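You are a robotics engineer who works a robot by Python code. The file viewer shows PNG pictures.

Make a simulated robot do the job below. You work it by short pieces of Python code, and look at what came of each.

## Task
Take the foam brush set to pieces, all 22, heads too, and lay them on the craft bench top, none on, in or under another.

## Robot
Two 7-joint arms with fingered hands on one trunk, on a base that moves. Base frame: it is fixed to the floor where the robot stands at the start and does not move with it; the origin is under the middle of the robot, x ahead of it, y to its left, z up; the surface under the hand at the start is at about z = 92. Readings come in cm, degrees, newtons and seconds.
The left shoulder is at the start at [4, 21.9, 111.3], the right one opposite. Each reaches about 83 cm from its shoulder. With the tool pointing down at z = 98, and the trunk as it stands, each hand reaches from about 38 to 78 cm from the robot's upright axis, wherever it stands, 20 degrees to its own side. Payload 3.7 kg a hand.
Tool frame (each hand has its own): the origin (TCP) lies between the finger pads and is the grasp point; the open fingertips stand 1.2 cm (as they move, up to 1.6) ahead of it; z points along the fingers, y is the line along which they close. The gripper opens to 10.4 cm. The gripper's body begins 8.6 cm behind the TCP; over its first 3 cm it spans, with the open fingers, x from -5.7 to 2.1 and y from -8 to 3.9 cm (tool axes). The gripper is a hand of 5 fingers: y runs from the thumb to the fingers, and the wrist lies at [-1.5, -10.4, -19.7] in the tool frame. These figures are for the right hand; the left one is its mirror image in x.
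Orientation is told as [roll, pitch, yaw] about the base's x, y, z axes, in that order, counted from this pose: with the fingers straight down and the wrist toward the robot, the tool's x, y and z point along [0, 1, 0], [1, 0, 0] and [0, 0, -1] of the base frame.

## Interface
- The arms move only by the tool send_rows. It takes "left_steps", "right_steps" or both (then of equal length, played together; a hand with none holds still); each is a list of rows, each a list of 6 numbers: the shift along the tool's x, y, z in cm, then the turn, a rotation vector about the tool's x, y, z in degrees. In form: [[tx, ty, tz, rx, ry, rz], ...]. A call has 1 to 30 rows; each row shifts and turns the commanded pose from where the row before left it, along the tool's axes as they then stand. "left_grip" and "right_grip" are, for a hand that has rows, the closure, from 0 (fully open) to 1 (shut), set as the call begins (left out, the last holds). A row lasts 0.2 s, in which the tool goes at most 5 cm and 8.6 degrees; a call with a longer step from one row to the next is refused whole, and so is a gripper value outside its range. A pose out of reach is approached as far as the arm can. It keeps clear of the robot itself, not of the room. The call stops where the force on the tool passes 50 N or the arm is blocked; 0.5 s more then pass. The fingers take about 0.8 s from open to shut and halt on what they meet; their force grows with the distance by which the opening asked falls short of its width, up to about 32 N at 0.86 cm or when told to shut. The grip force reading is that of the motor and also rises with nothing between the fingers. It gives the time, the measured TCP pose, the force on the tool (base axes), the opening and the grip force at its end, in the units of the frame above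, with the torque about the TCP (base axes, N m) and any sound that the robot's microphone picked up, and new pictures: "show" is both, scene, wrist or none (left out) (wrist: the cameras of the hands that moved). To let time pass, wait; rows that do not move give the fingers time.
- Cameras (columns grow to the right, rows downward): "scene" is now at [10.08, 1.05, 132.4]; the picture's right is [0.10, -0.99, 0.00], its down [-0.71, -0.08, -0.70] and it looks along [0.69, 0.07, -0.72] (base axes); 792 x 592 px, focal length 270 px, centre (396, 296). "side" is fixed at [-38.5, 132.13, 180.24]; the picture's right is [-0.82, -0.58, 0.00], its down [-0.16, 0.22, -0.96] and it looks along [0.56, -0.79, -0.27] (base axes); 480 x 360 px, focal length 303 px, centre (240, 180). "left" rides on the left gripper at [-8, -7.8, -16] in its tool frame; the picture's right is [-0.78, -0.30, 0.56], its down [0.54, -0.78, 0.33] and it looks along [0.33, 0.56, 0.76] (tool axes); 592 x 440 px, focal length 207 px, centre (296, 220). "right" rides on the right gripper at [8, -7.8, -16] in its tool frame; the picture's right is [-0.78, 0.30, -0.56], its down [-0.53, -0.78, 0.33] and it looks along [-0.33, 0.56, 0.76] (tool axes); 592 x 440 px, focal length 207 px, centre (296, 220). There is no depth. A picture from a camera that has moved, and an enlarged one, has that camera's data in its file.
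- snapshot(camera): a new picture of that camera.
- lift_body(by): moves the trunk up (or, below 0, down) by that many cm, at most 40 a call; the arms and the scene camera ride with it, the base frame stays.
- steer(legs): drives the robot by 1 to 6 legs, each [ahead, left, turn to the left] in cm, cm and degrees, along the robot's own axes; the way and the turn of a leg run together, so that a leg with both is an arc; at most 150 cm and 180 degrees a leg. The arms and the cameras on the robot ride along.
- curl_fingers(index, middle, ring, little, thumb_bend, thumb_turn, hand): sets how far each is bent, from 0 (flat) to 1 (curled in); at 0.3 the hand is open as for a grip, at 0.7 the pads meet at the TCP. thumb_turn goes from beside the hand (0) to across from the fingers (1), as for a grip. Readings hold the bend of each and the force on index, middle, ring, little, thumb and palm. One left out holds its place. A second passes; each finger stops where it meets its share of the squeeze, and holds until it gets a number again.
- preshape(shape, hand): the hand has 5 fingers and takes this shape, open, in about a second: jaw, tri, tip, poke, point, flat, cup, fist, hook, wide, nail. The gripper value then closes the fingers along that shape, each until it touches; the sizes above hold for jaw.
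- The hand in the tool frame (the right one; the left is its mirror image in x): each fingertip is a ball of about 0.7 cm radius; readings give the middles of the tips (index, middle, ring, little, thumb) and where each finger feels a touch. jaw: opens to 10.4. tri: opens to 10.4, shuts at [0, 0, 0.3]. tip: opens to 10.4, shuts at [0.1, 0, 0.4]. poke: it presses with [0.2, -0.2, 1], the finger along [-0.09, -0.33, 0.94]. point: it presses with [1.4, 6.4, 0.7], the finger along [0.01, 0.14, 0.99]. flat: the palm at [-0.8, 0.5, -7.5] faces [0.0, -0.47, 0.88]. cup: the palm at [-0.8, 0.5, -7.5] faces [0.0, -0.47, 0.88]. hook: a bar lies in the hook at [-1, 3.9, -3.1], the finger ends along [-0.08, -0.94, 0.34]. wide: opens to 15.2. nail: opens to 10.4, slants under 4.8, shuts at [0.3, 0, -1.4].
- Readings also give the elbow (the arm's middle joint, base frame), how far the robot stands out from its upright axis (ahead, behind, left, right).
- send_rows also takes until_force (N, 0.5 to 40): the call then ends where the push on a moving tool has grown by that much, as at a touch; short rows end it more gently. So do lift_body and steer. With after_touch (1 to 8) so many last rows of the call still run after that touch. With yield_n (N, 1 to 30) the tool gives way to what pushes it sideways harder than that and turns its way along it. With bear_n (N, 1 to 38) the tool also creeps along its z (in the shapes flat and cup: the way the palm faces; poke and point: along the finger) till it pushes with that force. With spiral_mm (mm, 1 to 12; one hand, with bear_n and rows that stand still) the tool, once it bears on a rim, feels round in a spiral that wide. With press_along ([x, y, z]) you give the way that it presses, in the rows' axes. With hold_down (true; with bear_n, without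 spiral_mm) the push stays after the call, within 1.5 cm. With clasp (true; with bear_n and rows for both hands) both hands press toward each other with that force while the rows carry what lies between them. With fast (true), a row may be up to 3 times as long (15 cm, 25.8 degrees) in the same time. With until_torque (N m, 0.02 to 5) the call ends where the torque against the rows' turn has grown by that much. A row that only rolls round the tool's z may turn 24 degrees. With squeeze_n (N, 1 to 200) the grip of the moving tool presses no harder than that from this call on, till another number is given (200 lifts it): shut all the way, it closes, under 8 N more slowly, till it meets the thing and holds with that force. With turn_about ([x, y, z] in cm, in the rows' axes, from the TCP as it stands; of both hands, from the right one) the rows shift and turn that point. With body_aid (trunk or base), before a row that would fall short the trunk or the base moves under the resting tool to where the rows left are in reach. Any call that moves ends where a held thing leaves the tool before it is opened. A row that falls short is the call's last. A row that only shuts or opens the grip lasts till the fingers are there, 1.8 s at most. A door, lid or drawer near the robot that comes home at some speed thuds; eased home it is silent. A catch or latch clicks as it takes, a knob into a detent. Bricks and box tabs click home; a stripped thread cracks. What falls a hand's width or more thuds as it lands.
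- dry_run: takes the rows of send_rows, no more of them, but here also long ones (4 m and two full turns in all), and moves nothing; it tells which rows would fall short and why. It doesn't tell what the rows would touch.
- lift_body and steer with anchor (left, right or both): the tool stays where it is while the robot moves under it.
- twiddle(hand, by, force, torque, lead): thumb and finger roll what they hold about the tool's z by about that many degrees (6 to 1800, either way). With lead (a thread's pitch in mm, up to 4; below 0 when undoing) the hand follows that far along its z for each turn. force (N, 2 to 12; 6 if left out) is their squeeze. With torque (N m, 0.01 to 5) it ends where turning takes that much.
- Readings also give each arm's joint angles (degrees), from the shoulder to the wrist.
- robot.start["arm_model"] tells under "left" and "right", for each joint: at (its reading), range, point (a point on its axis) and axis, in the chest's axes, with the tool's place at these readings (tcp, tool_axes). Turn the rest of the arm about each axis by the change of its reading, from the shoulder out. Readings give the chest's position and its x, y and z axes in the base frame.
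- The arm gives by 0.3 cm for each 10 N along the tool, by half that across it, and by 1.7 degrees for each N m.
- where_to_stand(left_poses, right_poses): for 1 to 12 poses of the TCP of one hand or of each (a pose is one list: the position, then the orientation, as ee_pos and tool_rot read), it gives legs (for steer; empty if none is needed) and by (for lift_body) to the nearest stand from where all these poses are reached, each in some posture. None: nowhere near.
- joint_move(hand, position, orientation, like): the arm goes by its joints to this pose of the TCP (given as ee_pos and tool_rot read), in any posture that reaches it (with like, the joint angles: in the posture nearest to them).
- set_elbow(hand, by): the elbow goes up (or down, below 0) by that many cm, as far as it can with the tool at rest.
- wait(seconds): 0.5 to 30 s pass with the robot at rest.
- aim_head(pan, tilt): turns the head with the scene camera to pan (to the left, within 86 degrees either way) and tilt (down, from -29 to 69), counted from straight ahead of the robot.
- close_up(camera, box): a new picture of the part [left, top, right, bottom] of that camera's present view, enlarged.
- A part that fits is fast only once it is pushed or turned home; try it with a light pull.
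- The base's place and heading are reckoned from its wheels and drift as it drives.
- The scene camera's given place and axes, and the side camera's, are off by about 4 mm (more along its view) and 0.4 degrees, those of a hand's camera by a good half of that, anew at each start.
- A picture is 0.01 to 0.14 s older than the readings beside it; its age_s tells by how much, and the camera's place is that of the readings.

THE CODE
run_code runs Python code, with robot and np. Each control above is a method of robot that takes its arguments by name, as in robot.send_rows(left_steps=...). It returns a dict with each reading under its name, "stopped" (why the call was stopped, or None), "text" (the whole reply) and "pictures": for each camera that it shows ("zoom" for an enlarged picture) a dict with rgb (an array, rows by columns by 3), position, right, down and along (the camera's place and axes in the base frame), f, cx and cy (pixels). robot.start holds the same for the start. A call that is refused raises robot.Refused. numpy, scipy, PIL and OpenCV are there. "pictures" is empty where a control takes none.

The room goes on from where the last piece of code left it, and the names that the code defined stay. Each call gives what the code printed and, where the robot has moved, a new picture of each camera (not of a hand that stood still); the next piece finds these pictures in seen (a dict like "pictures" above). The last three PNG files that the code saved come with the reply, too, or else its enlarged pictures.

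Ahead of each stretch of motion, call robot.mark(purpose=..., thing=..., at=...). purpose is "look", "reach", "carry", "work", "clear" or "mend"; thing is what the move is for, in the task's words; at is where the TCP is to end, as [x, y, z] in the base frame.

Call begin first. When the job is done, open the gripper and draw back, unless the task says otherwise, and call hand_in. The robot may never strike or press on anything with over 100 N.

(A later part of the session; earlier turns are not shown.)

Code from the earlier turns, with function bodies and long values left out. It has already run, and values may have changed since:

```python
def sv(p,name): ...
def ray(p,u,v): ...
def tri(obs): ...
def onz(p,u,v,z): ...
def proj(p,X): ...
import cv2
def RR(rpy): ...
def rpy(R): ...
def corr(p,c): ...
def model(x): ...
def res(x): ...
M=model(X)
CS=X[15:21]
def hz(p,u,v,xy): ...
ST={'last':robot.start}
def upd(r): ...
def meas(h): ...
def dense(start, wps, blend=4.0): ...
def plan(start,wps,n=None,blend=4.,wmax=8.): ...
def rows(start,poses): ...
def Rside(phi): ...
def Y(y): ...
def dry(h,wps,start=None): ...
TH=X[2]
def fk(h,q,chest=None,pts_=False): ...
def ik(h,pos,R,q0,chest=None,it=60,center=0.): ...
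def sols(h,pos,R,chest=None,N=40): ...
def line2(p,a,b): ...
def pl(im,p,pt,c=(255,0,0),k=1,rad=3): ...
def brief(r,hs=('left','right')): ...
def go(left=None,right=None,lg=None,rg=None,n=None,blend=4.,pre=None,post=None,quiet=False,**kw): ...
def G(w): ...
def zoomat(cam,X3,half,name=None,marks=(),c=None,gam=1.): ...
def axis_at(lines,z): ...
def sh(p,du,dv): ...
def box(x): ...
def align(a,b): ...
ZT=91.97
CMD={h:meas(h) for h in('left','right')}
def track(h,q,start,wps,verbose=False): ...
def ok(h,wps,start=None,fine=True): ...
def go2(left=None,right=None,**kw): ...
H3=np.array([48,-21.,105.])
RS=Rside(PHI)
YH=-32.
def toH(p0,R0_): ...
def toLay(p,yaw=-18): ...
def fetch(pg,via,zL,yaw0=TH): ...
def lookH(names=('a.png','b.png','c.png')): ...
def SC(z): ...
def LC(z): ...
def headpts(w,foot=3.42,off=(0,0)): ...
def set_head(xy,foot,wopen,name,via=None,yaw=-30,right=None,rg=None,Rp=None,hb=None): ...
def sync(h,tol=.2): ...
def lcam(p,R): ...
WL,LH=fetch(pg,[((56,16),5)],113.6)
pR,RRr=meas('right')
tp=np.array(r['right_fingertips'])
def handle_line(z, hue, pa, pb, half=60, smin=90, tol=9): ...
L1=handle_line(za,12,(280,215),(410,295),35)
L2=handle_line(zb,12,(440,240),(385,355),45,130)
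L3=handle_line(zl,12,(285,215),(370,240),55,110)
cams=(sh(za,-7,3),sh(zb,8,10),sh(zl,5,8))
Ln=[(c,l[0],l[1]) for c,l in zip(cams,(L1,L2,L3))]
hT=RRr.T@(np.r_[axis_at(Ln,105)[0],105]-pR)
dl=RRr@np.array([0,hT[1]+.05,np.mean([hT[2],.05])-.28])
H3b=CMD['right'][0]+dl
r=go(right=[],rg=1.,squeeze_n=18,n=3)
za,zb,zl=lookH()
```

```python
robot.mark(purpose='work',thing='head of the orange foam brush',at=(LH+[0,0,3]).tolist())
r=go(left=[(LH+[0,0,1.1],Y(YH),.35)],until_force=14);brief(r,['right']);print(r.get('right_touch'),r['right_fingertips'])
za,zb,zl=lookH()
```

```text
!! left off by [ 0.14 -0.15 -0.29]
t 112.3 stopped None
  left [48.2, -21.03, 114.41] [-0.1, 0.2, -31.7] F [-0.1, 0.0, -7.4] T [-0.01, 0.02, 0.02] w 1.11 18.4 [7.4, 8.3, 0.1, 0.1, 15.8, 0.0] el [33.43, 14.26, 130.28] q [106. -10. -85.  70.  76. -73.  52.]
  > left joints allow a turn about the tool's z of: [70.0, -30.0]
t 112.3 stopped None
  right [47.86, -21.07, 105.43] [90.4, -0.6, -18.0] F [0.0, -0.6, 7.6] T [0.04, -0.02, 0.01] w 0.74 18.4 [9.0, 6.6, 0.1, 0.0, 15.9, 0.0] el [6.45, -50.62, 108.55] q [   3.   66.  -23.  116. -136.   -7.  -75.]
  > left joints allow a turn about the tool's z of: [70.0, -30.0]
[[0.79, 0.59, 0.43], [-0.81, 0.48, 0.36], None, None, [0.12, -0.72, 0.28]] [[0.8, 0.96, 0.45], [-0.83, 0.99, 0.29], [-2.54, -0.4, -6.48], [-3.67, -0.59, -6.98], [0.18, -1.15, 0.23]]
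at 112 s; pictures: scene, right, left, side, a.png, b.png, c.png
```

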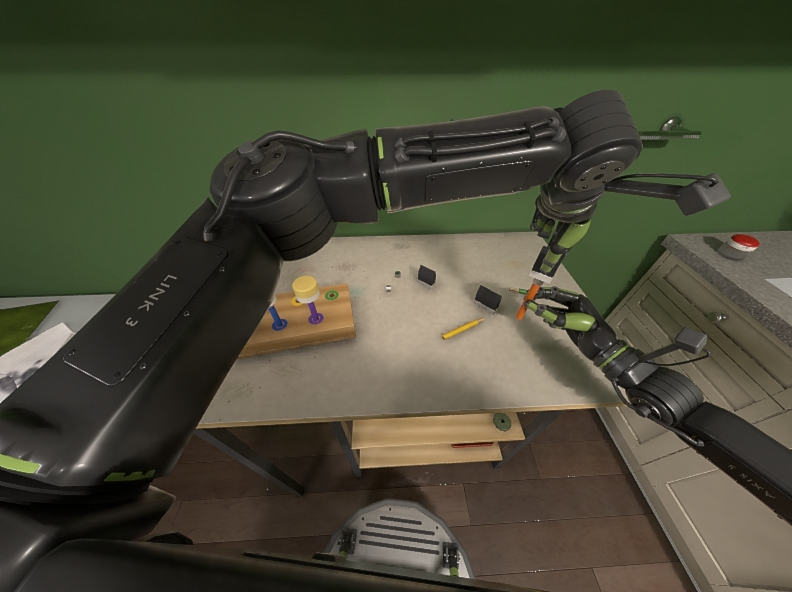

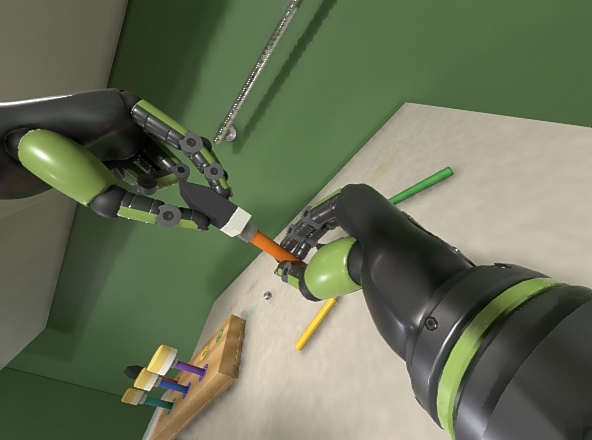

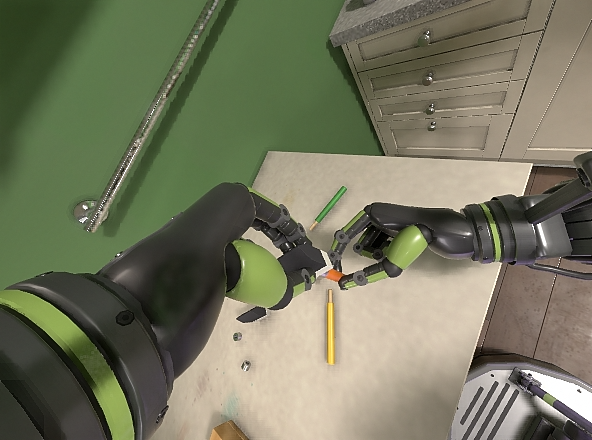

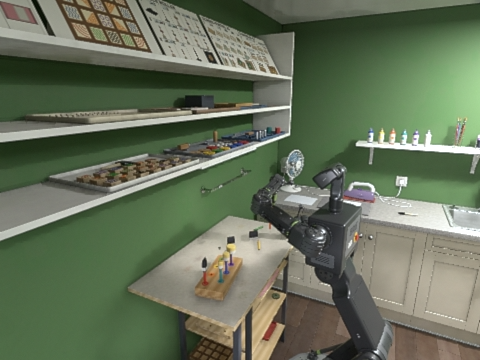

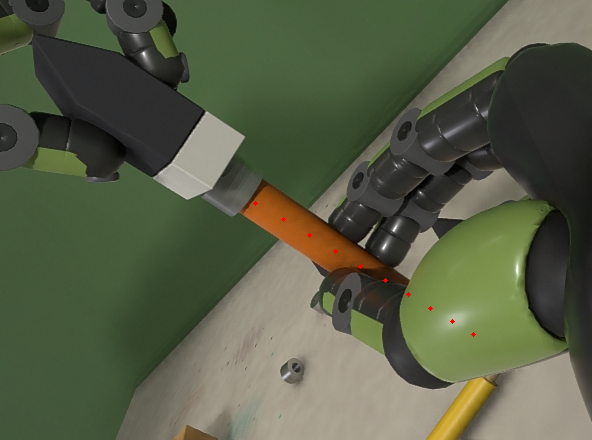

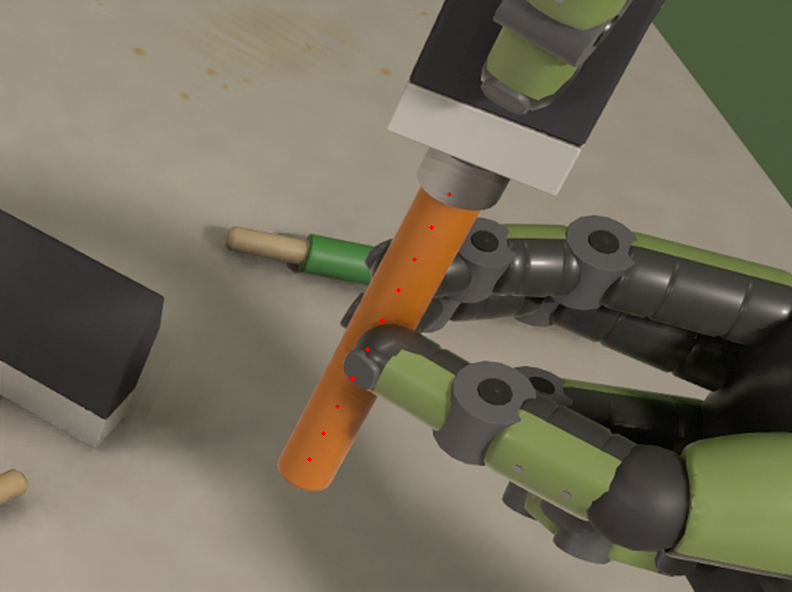

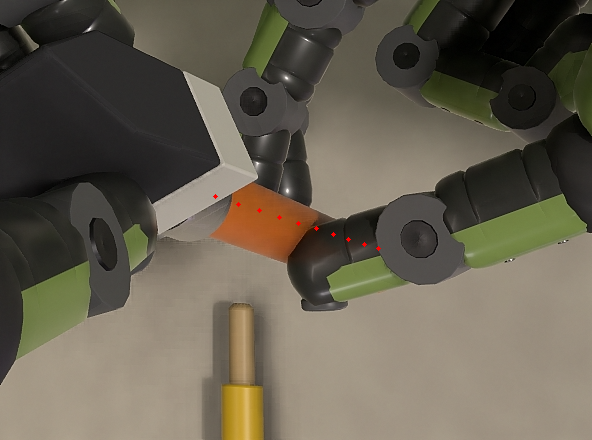

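```python
r=go(left=[(LH+[0,0,3.2],Y(YH),.35)],until_force=10);brief(r,['right']);print(r.get('right_touch'),r['right_fingertips'])
pL,RL=meas('left');mk=headpts(3.4,3.25)
za=zoomat('right',H3+[0,0,6],80,'a.png',mk);zb=zoomat('scene',H3+[0,0,3.5],40,'b.png',mk,c=CS,gam=.8)
```

```text
t 114.4 stopped None
  left [48.04, -20.98, 116.66] [-0.1, 0.1, -31.7] F [0.0, 0.4, -0.2] T [0.02, -0.03, -0.02] w 1.18 17.2 [8.5, 8.7, 0.1, 0.0, 17.3, 0.0] el [33.01, 14.31, 132.57] q [111. -10. -87.  68.  81. -72.  51.]
  > left joints allow a turn about the tool's z of: [70.0, -30.0]
  > heard: pop
t 114.4 stopped None
  right [47.92, -21.11, 104.89] [89.9, -0.4, -18.1] F [-0.3, 0.1, 0.5] T [-0.01, 0.03, 0.03] w 0.71 18.2 [7.9, 8.6, 0.0, 0.0, 16.7, 0.0] el [6.45, -50.62, 108.55] q [   3.   66.  -24.  116. -136.   -7.  -75.]
  > left joints allow a turn about the tool's z of: [70.0, -30.0]
  > heard: pop
[[0.84, 0.62, 0.48], [-0.84, 0.58, 0.4], None, None, [-0.07, -0.71, 0.3]] [[0.8, 0.96, 0.45], [-0.83, 1.08, 0.39], [-2.54, -0.4, -6.48], [-3.67, -0.59, -6.98], [0.01, -1.11, 0.3]]
at 114 s; pictures: scene, right, left, side, a.png, b.png
```

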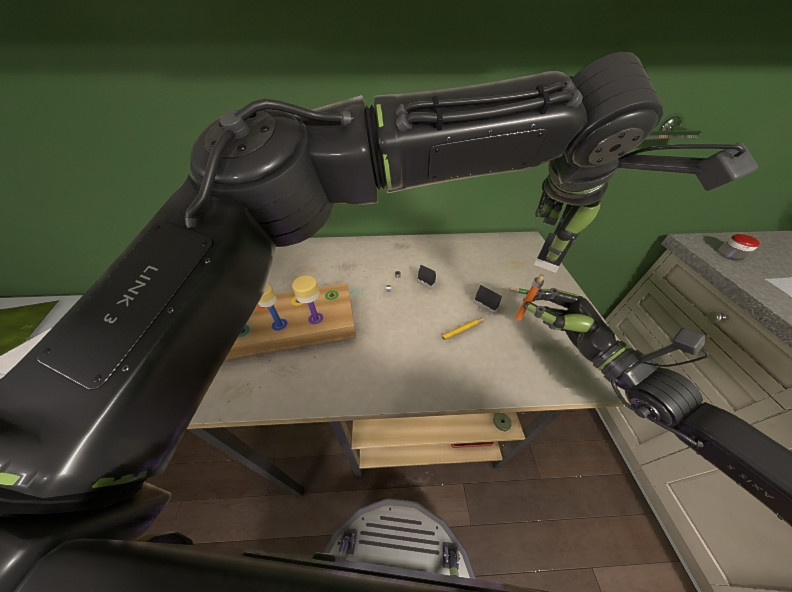

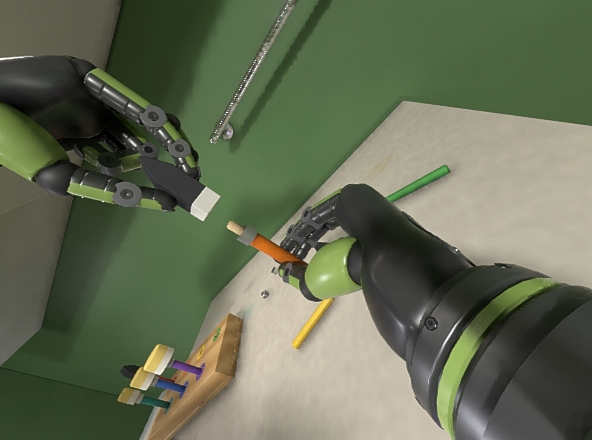

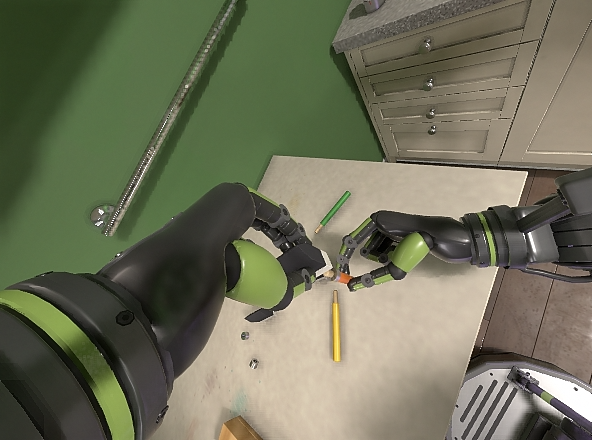

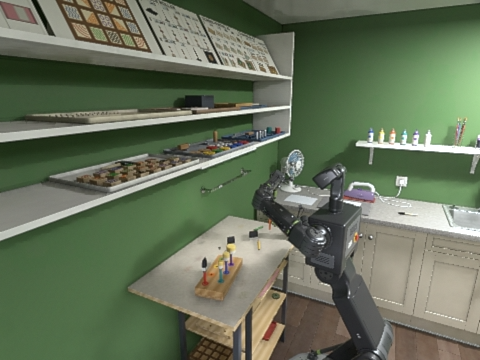

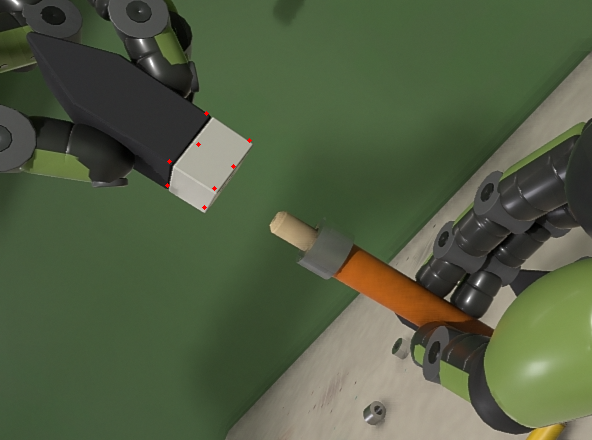

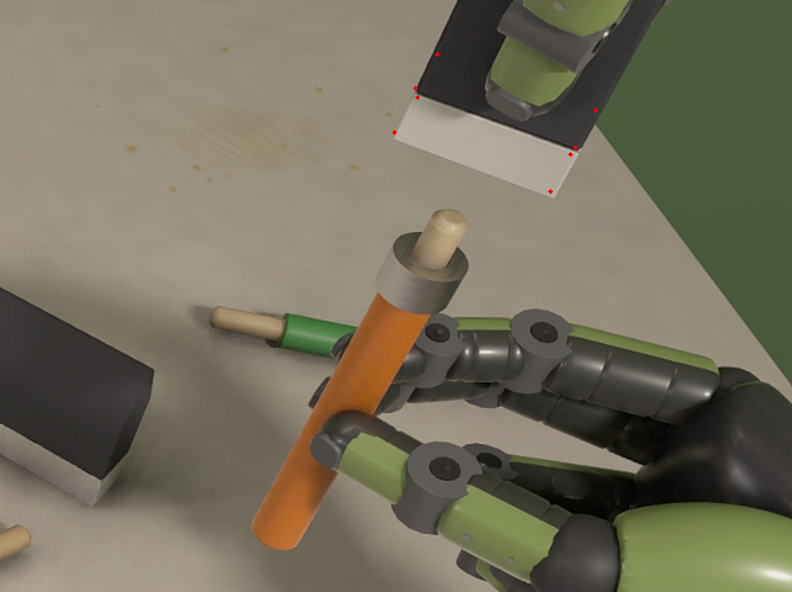

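```python
sync('left')
sp=set_head((56,-3),3.25,3.0,'orange',via=[(51,-14,115.5)])
r=ST['last'];print(r.get('right_touch'),r['right_finger forces'])
pR,RRr=meas('right');cnom=pR+RRr@[4.6,-.05,.35];mk=[cnom,cnom+[0,0,1.7]]
za=zoomat('right',cnom,45,'a.png',mk);zb=zoomat('scene',cnom-[0,0,2.5],30,'b.png',mk,CS,.8);z=zoomat('scene',sp,30,'c.png',c=CS,gam=.8)
```

```text
t 117.3 stopped None
  left [56.26, -3.13, 95.76] [0.1, 0.2, -29.9] F [0.9, -0.7, 0.2] T [0.0, -0.02, 0.01] w 1.17 18.0 [8.8, 8.6, 0.0, 0.1, 17.4, 0.1] el [34.68, 29.56, 120.9] q [  90.   17. -100.   85.   62.  -52.   50.]
  > left joints allow a turn about the tool's z of: [90.0, -110.0]
t 118.6 stopped stopped in row 4 (left hand): the force on the tool changed by as much as was asked; the commanded pose now lies on the row's line, as far along as the tool got
  left [56.06, -3.12, 95.14] [0.1, 0.1, -29.9] F [0.3, 0.8, 1.2] T [-0.03, 0.0, 0.02] w 1.19 17.9 [8.7, 9.0, 0.0, 0.0, 17.5, 0.0] el [34.91, 29.44, 120.62] q [  89.   17. -100.   85.   62.  -52.   50.]
  > left joints allow a turn about the tool's z of: [90.0, -110.0]
  > stopped in row 4 (left hand): the force on the tool changed by as much as was asked; the commanded pose now lies on the row's line, as far along as the tool got
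t 119.9 stopped None
  left [56.03, -3.1, 95.11] [0.1, 0.1, -29.9] F [0.2, 0.2, 0.0] T [-0.01, 0.02, -0.01] w 2.97 0.1 [0.0, 0.0, 0.0, 0.1, 0.0, 0.0] el [34.91, 29.44, 120.62] q [  89.   17. -100.   85.   62.  -52.   50.]
  > left joints allow a turn about the tool's z of: [90.0, -110.0]
[[1.01, 0.49, 0.51], [-0.78, 0.63, 0.45], None, None, [0.06, -0.73, 0.39]] [7.8, 8.1, 0.0, 0.0, 16.3, 0.0]
at 120 s; pictures: scene, left, side, a.png, b.png, c.png
```

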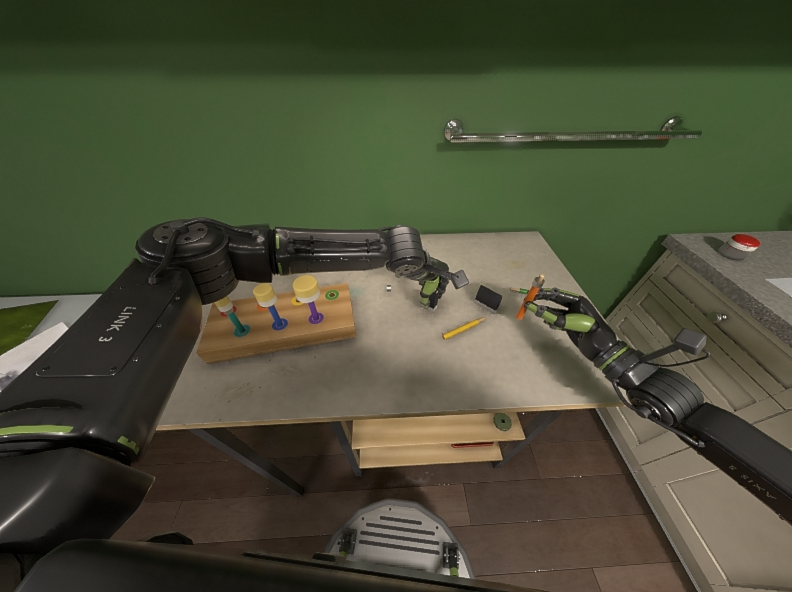

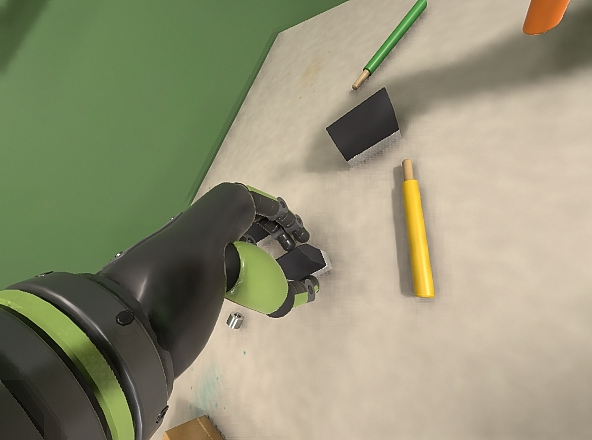

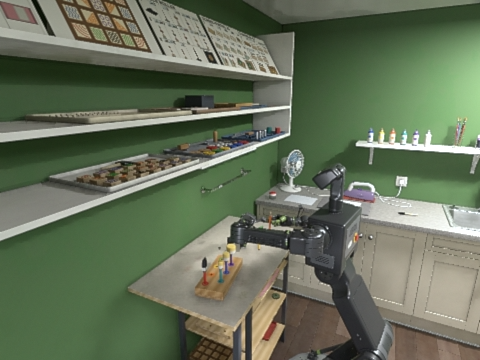

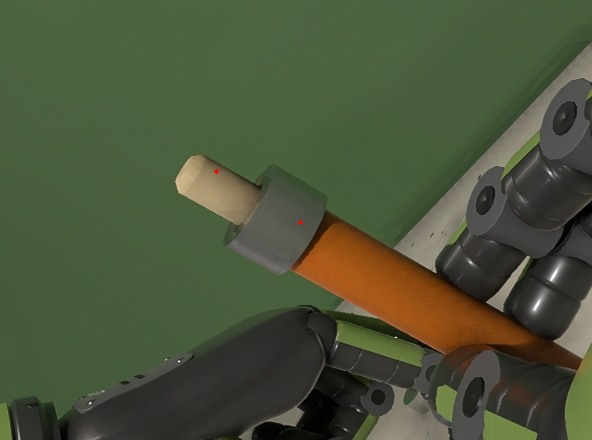

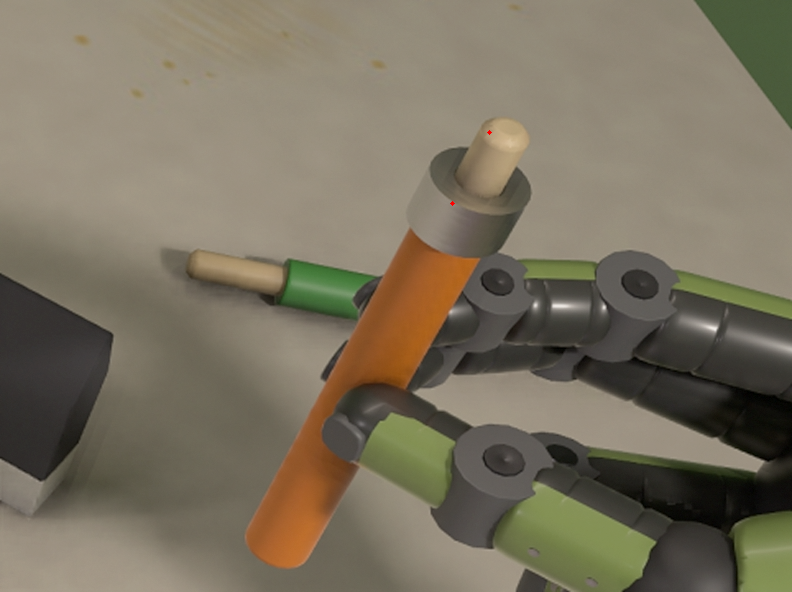

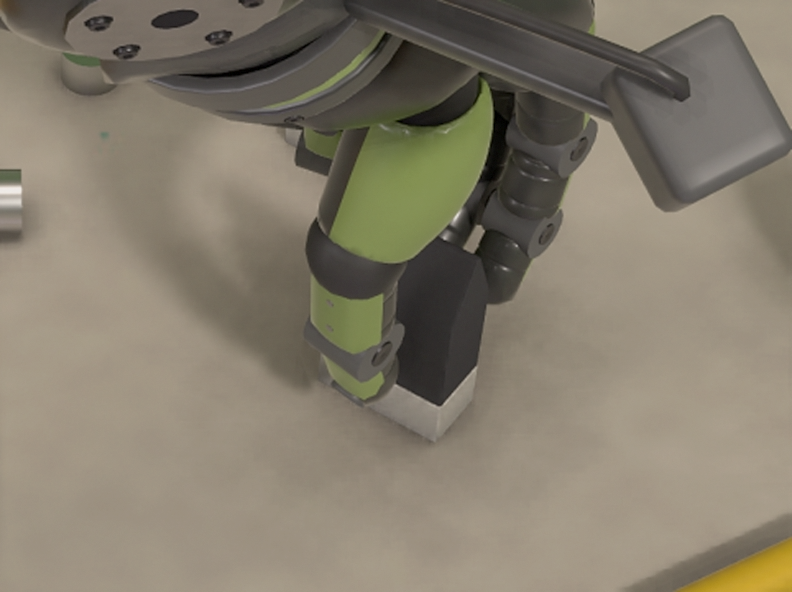

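```python
def to_collar(cc,d,name,via_z=114.):
    Rc=align([0,0,1],d)@Y(YH);pc=cc-Rc@np.array([0,.1,.5])
    sync('left');p0=CMD['left'][0]
    mid=(p0+pc)/2;mid[2]=via_z
    W=[(p0+[0,0,7.5],CMD['left'][1],2.5,2.5),(mid,Y(YH),4.),(pc+d*6.5,Rc,3.,2.),(pc+d*2.6,Rc,2.)]
    robot.mark(purpose='reach',thing='collar of the %s foam brush'%name,at=pc.tolist())
    r=go2(left=W,lg=G(3.0) if abs(ST['last']['left_grip_width']-3)<.4 else None)
    pL,RL=meas('left');mk=[cc+d*k for k in(-.55,0,.55,1.7)]+[pL+RL@np.array(t) for t in r['left_fingertips']]
    print(r.get('right_touch'))
    return Rc,zoomat('right',cc+[0,0,1.5],60,'a.png',mk),zoomat('left',cc+[0,0,1],37,'c.png',mk)
cc,e=tri([(za,276,219),(SC(zb),469,201)]);tp,e2=tri([(za,187,172),(SC(zb),505,133)]);print(cc,e,tp,e2)
Ln=[(za,(187,172),(450,322)),(SC(zb),(505,133),(277,542))]
a0=np.r_[axis_at(Ln,109)[0],109];a1=np.r_[axis_at(Ln,101)[0],101];d=(a0-a1)/np.linalg.norm(a0-a1);print(d,RRr.T@(cc-pR))
Rc,za,zl=to_collar(cc,d,'orange')
```

```text
[ 47.72 -20.72 109.92] [0.01, 0.01] [ 47.62 -20.68 111.61] [0.0, 0.0]
[-0.04 -0.01  1.  ] [ 5.02 -0.25  0.29]
t 123.0 stopped None
  left [47.59, -20.6, 113.14] [1.4, -1.6, -32.2] F [-0.8, 0.6, -0.1] T [-0.02, -0.03, 0.04] w 2.97 0.1 [0.0, 0.1, 0.0, 0.0, 0.0, 0.0] el [33.43, 15.14, 131.21] q [108.  -8. -90.  75.  76. -70.  57.]
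  > left joints allow a turn about the tool's z of: [80.0, -40.0]
[[1.02, 0.46, 0.45], [-0.84, 0.54, 0.4], None, None, [0.13, -0.72, 0.42]]
at 123 s; pictures: scene, left, side, a.png, c.png
```

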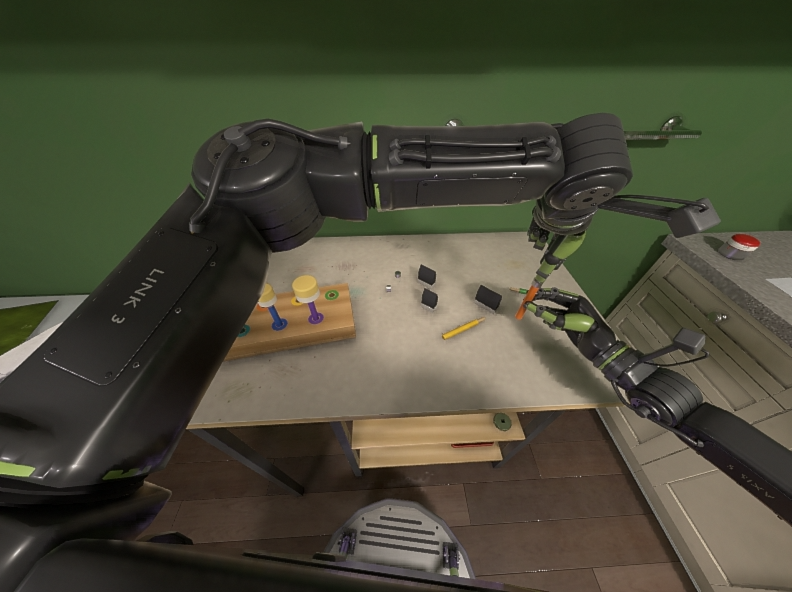

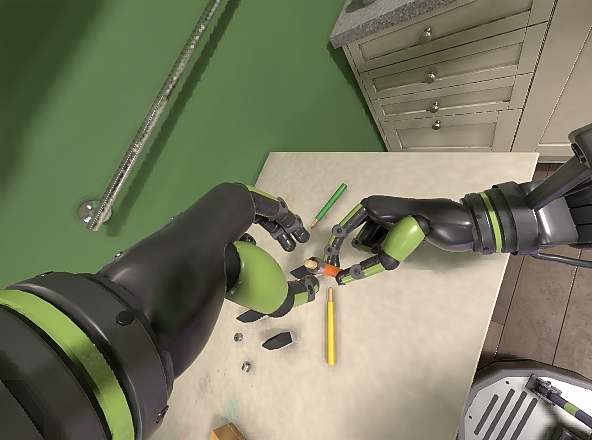

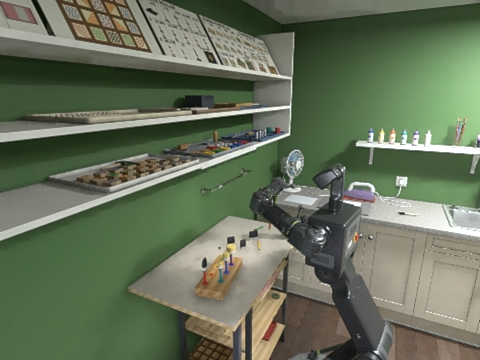

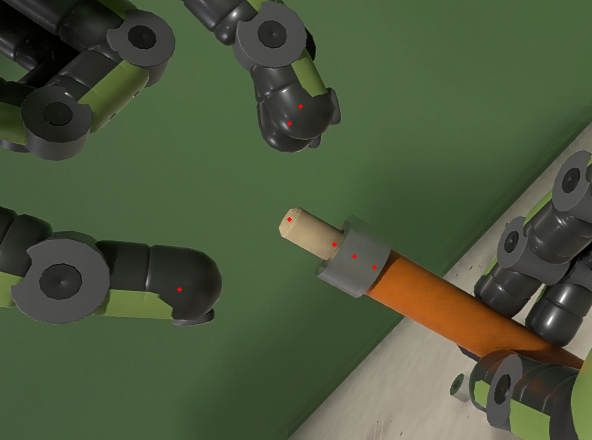

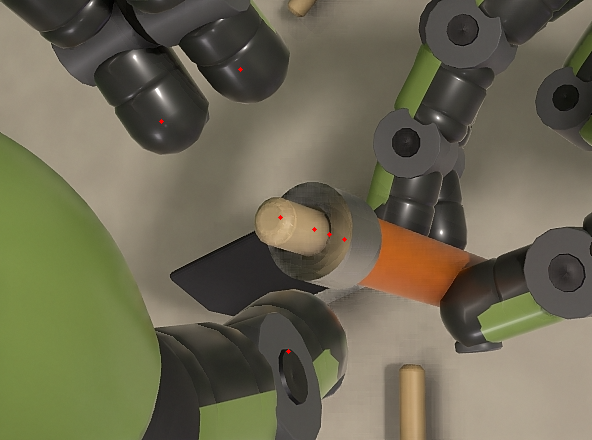

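```python
def take_collar(cc,d,Rc,name):
    pc=cc-Rc@np.array([0,.1,.5]);CMD['left']=(meas('left')[0],CMD['left'][1])
    r=go(left=[(pc,Rc,1.2)],quiet=True)
    r=go(left=[],lg=1.,squeeze_n=6.5,n=3);print(r.get('left_touch'),r.get('right_touch'))
    t=r.get('left_touch');assert t and t[4] and (t[0] or t[1]) and r['left_grip_width']>.6,'collar not held'
    zoomat('right',cc+[0,0,1],50,'a.png')
    robot.mark(purpose='work',thing='collar of the %s foam brush'%name,at=(pc+d*3.2).tolist())
    r=go(left=[(pc+d*3.2,Rc,.8)],until_force=5);print(r.get('left_touch'),r.get('right_touch'))
    zoomat('right',cc+[0,0,1],65,'b.png');zoomat('left',cc+d*3,37,'c.png')
take_collar(cc+[.03,.03,0],d,Rc,'orange')
```

```text
t 125.8 stopped None
  left [47.57, -20.62, 110.44] [1.4, -1.5, -32.2] F [1.1, -0.6, 0.5] T [-0.02, 0.02, -0.04] w 0.86 4.6 [1.4, 3.5, 0.0, 0.1, 3.9, 0.1] el [33.59, 15.29, 129.95] q [106.  -8. -92.  77.  73. -68.  59.]
  > left joints allow a turn about the tool's z of: [80.0, -40.0]
[[-0.3, 0.31, 0.38], [0.7, 0.71, 0.31], None, None, [0.18, -0.83, 0.3]] [[1.01, 0.5, 0.51], [-0.76, 0.64, 0.42], None, None, [0.17, -0.72, 0.43]]
t 127.7 stopped None
  left [47.45, -20.92, 113.52] [1.4, -1.5, -32.1] F [-0.5, -0.1, -0.4] T [-0.03, 0.04, -0.02] w 0.62 4.7 [0.8, 4.1, 0.1, 0.0, 4.2, 0.0] el [33.53, 15.16, 131.27] q [108.  -9. -89.  74.  76. -71.  56.]
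  > left joints allow a turn about the tool's z of: [80.0, -40.0]
[[-0.27, 0.44, 0.48], [0.7, 0.74, 0.46], None, None, [0.31, -0.8, 0.28]] [[1.0, 0.54, 0.5], [-0.79, 0.64, 0.43], None, None, [0.15, -0.67, 0.38]]
at 128 s; pictures: scene, left, side, a.png, b.png, c.png
```

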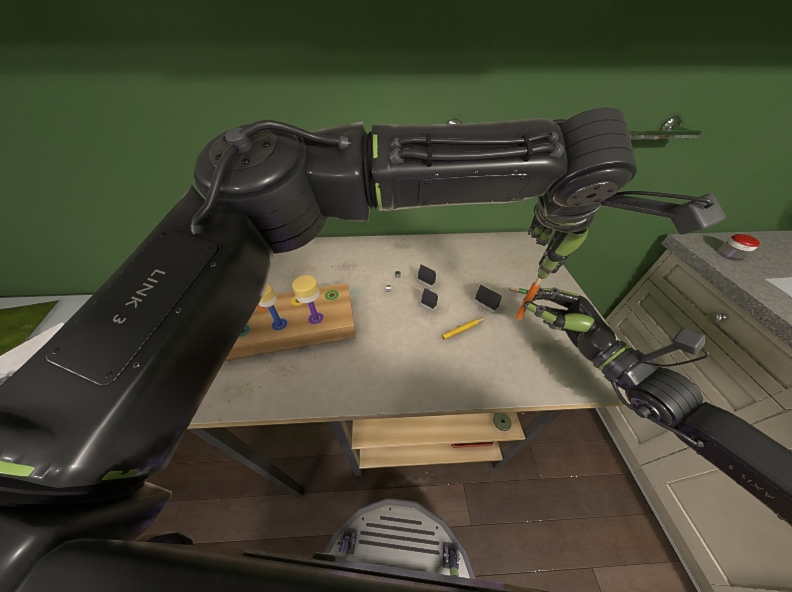

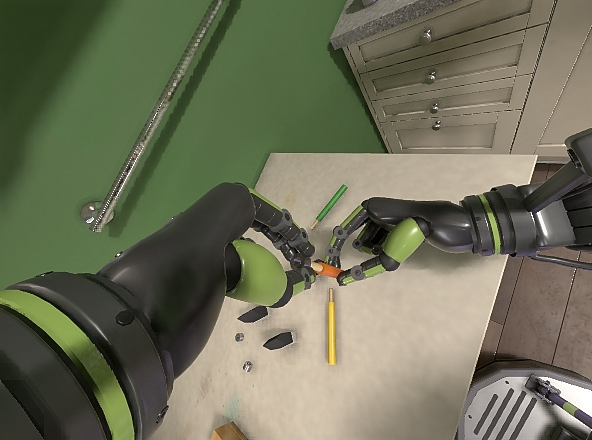

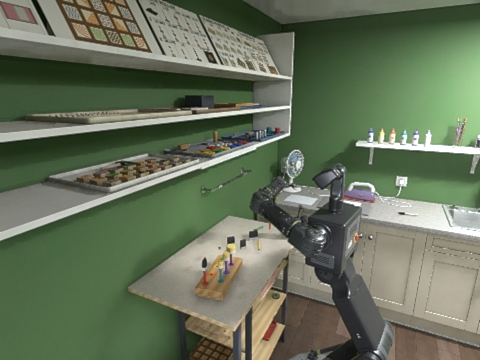

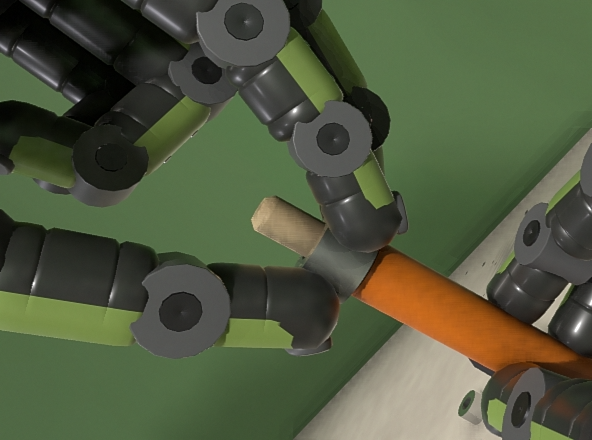

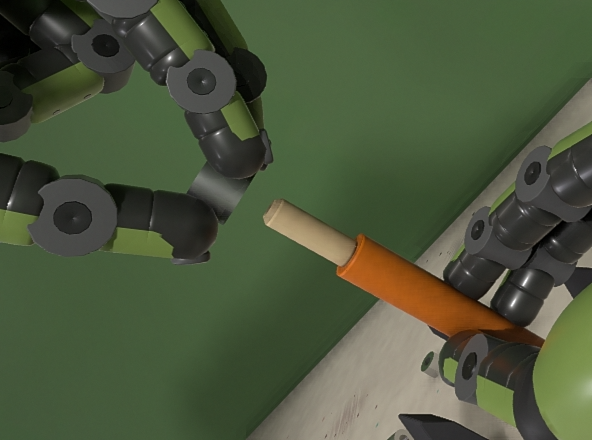

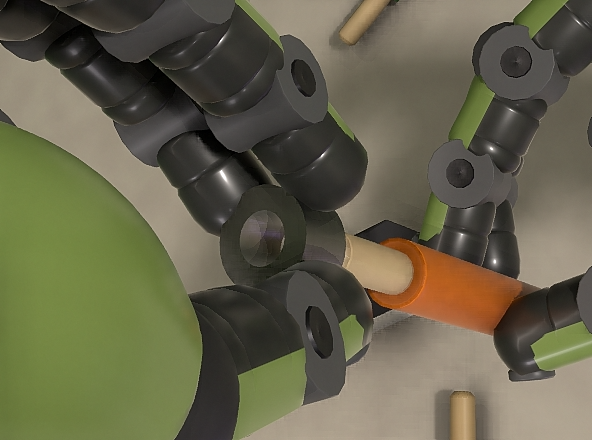

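```python
def lay_both(cxy,hxy,name,lyaw=-15,ryaw=-18,lvia=None):
    sync('left');sync('right')
    cp=np.r_[cxy,ZT+1.2];hp=np.r_[hxy,ZT+1.2];p0=CMD['left'][0]
    WL=[(p0+[1,7,1],Y(YH+4),4.)]+([(np.array(v,float),Y(lyaw),4.) for v in lvia] if lvia else [])+[(cp+[0,-.5,11],Y(lyaw),4.),(cp+[0,0,.6],Y(lyaw),2.2)]
    WR=[(hp+[-1,0,7.5],Y(ryaw),4.),(hp+[0,0,.6],Y(ryaw),2.)]
    robot.mark(purpose='carry',thing='collar and handle of the %s foam brush'%name,at=cp.tolist())
    r=go2(left=WL,right=WR,pre={'right':2});print(r.get('left_touch'),r.get('right_touch'))
    assert r.get('left_touch') and r.get('right_touch') and not r['stopped'] and 'out of reach' not in r['text']
    # last few mm from the measured poses
    for h in('left','right'):CMD[h]=(meas(h)[0],CMD[h][1])
    r=go(left=[(np.r_[CMD['left'][0][:2],cp[2]],Y(lyaw),.35)],right=[(np.r_[CMD['right'][0][:2],hp[2]],Y(ryaw),.35)],until_force=3)
    zoomat('left',cp,37,'c.png');zoomat('right',hp,60,'a.png');zoomat('scene',hp,30,'b.png',(),CS,.8)
    return cp,hp
cp,hp=lay_both((54,6.5),(57.3,-32.5),'orange')
```

```text
!! left off by [0.02 0.36 0.15]
t 131.7 stopped None
  left [54.02, 6.86, 93.92] [0.2, -0.2, -14.9] F [0.0, -0.6, -0.8] T [-0.03, -0.01, -0.01] w 0.73 4.3 [0.8, 4.4, 0.0, 0.0, 4.4, 0.1] el [31.99, 37.14, 121.1] q [  90.   32. -104.  101.   52.  -58.   69.]
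  right [57.28, -32.45, 93.79] [-0.1, -0.2, -18.2] F [-0.3, -0.6, 0.7] T [0.03, 0.0, 0.04] w 0.68 18.2 [8.8, 8.0, 0.0, 0.0, 16.5, 0.0] el [22.52, -47.37, 115.73] q [  72.   56.  -79.   96. -134.   68. -116.]
  > left joints allow a turn about the tool's z of: [130.0, -140.0]
  > right joints allow a turn about the tool's z of: [120.0, -30.0]
[[-0.31, 0.45, 0.34], [0.73, 0.72, 0.41], None, None, [0.28, -0.89, 0.29]] [[1.03, 0.47, 0.52], [-1.05, 0.63, 0.4], None, None, [0.04, -0.71, 0.39]]
t 133.0 stopped None
  left [54.1, 6.76, 93.18] [0.2, -0.2, -14.9] F [-0.1, 0.2, 1.1] T [0.0, 0.03, -0.01] w 0.73 4.1 [0.8, 4.6, 0.0, 0.0, 6.2, 0.0] el [32.15, 36.77, 120.29] q [  89.   31. -104.  100.   51.  -58.   69.]
  right [57.31, -32.55, 93.28] [-0.1, -0.3, -18.2] F [0.2, -0.1, 1.9] T [0.05, 0.0, 0.03] w 0.69 18.3 [9.1, 7.8, 0.0, 0.1, 16.4, 0.1] el [22.46, -46.96, 115.38] q [  71.   56.  -79.   95. -134.   67. -115.]
  > left joints allow a turn about the tool's z of: [130.0, -140.0]
  > right joints allow a turn about the tool's z of: [120.0, -30.0]
at 133 s; pictures: scene, right, left, side, c.png, a.png, b.png
```

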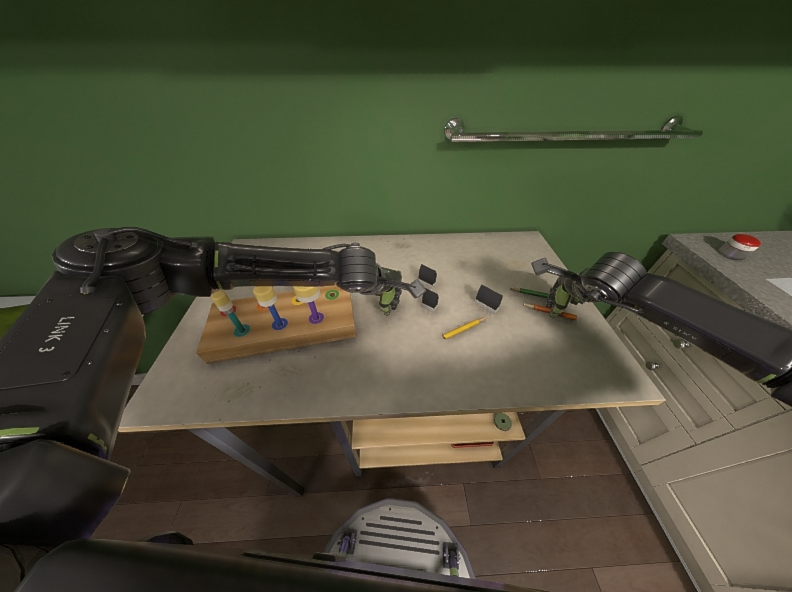

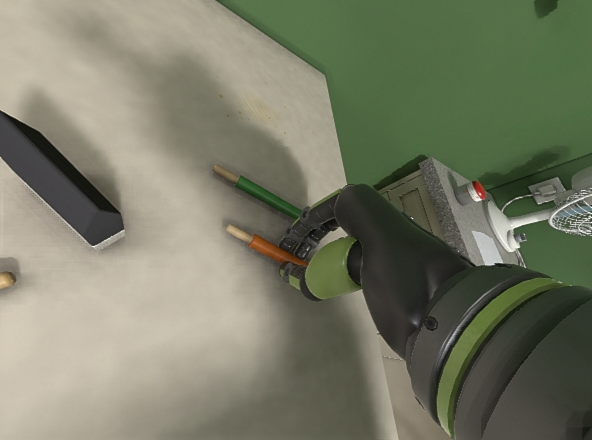

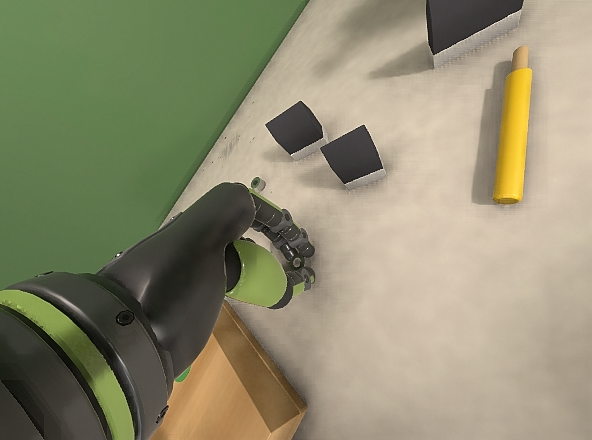

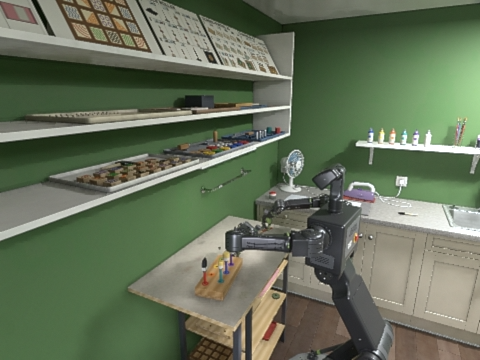

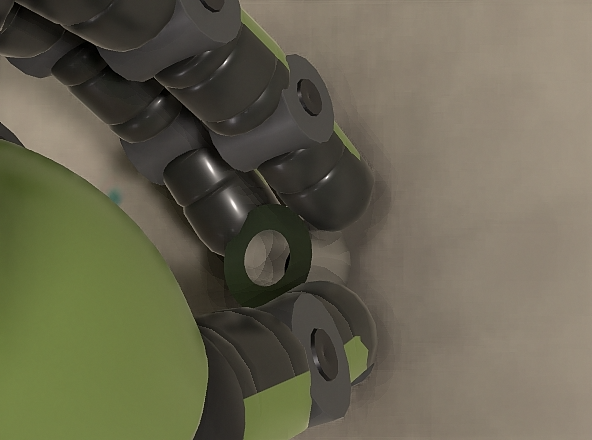

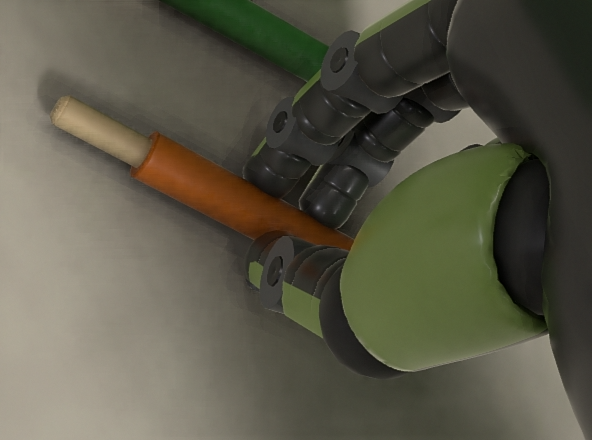

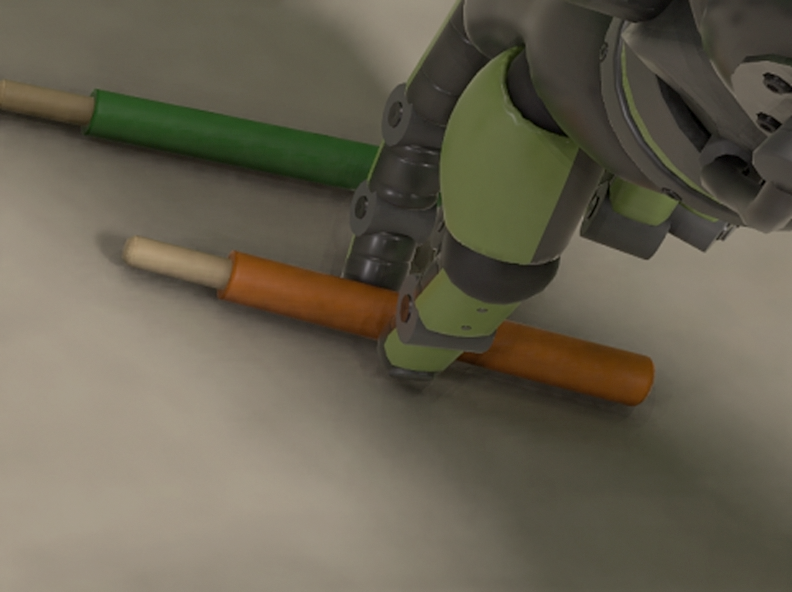

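```python
def release_both(name):
    robot.mark(purpose='clear',thing='collar and handle of the %s foam brush'%name,at=(CMD['left'][0]+[0,0,6]).tolist())
    r=go(left=[],right=[],lg=G(2.6),rg=G(2.5),n=3)
    zoomat('left',CMD['left'][0],37,'c.png');zoomat('right',CMD['right'][0],60,'a.png')
    return r
def next_brush(name,zg,vias,yaw=TH,up=5.5):
    sync('left',.15);sync('right',.15)
    pg=np.r_[M[name][:2],zg]
    WL=[(CMD['left'][0]+[0,0,8],CMD['left'][1],2.5,2.5)]+[(np.array(v,float),Y(yw),4.) for v,yw in vias]+[(pg+[0,0,up+3],Y(yaw),4.,3.),(pg+[0,0,up],Y(yaw),2.5)]
    WR=[(CMD['right'][0]+[0,0,5.5],CMD['right'][1],2.5,2.5),(H3,RS,4.)]
    robot.mark(purpose='reach',thing='head of the %s foam brush'%name,at=pg.tolist())
    r=go2(left=WL,right=WR)
    z=zoomat('left',pg-[0,0,3],75,'c.png',list(M.values()));zoomat('scene',[54,-12,93],95,'b.png',c=CS,gam=.8)
    return pg,z
release_both('orange')
pg,zl=next_brush('red',107.3,[((56,17,114),5)])
```

```text
t 134.7 stopped None
  left [54.03, 6.83, 93.13] [0.2, -0.1, -14.9] F [-0.5, -0.2, 0.8] T [0.03, 0.0, 0.01] w 2.65 0.1 [0.0, 0.0, 0.0, 0.0, 0.0, 0.0] el [32.15, 36.77, 120.29] q [  89.   31. -104.  100.   51.  -58.   69.]
  right [57.3, -32.52, 93.14] [-0.1, -0.2, -18.2] F [-0.1, 0.0, -0.5] T [0.0, 0.0, 0.02] w 2.48 0.1 [0.6, 0.0, 0.0, 0.1, 0.0, 0.1] el [22.7, -46.78, 115.61] q [  71.   56.  -79.   95. -134.   67. -115.]
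  > left joints allow a turn about the tool's z of: [130.0, -140.0]
  > right joints allow a turn about the tool's z of: [120.0, -30.0]
t 139.3 stopped None
  left [46.18, 41.69, 112.71] [-0.1, -0.3, 18.7] F [-0.6, 0.3, -0.4] T [0.0, 0.04, -0.04] w 2.73 0.1 [0.0, 0.0, 0.0, 0.1, 0.0, 0.0] el [10.72, 52.99, 124.08] q [113.  80. -94. 111.  72. -81.  49.]
  right [48.14, -20.87, 104.89] [89.6, -0.1, -18.0] F [-0.7, -0.7, 0.3] T [-0.01, -0.01, 0.0] w 2.52 0.1 [0.0, 0.0, 0.0, 0.0, 0.0, 0.0] el [6.57, -50.67, 108.5] q [   4.   67.  -25.  115. -134.   -8.  -76.]
  > left joints allow a turn about the tool's z of: [140.0, -140.0]
  > right joints allow a turn about the tool's z of: [360.0, -140.0]
at 139 s; pictures: scene, right, left, side, a.png, c.png, b.png
```

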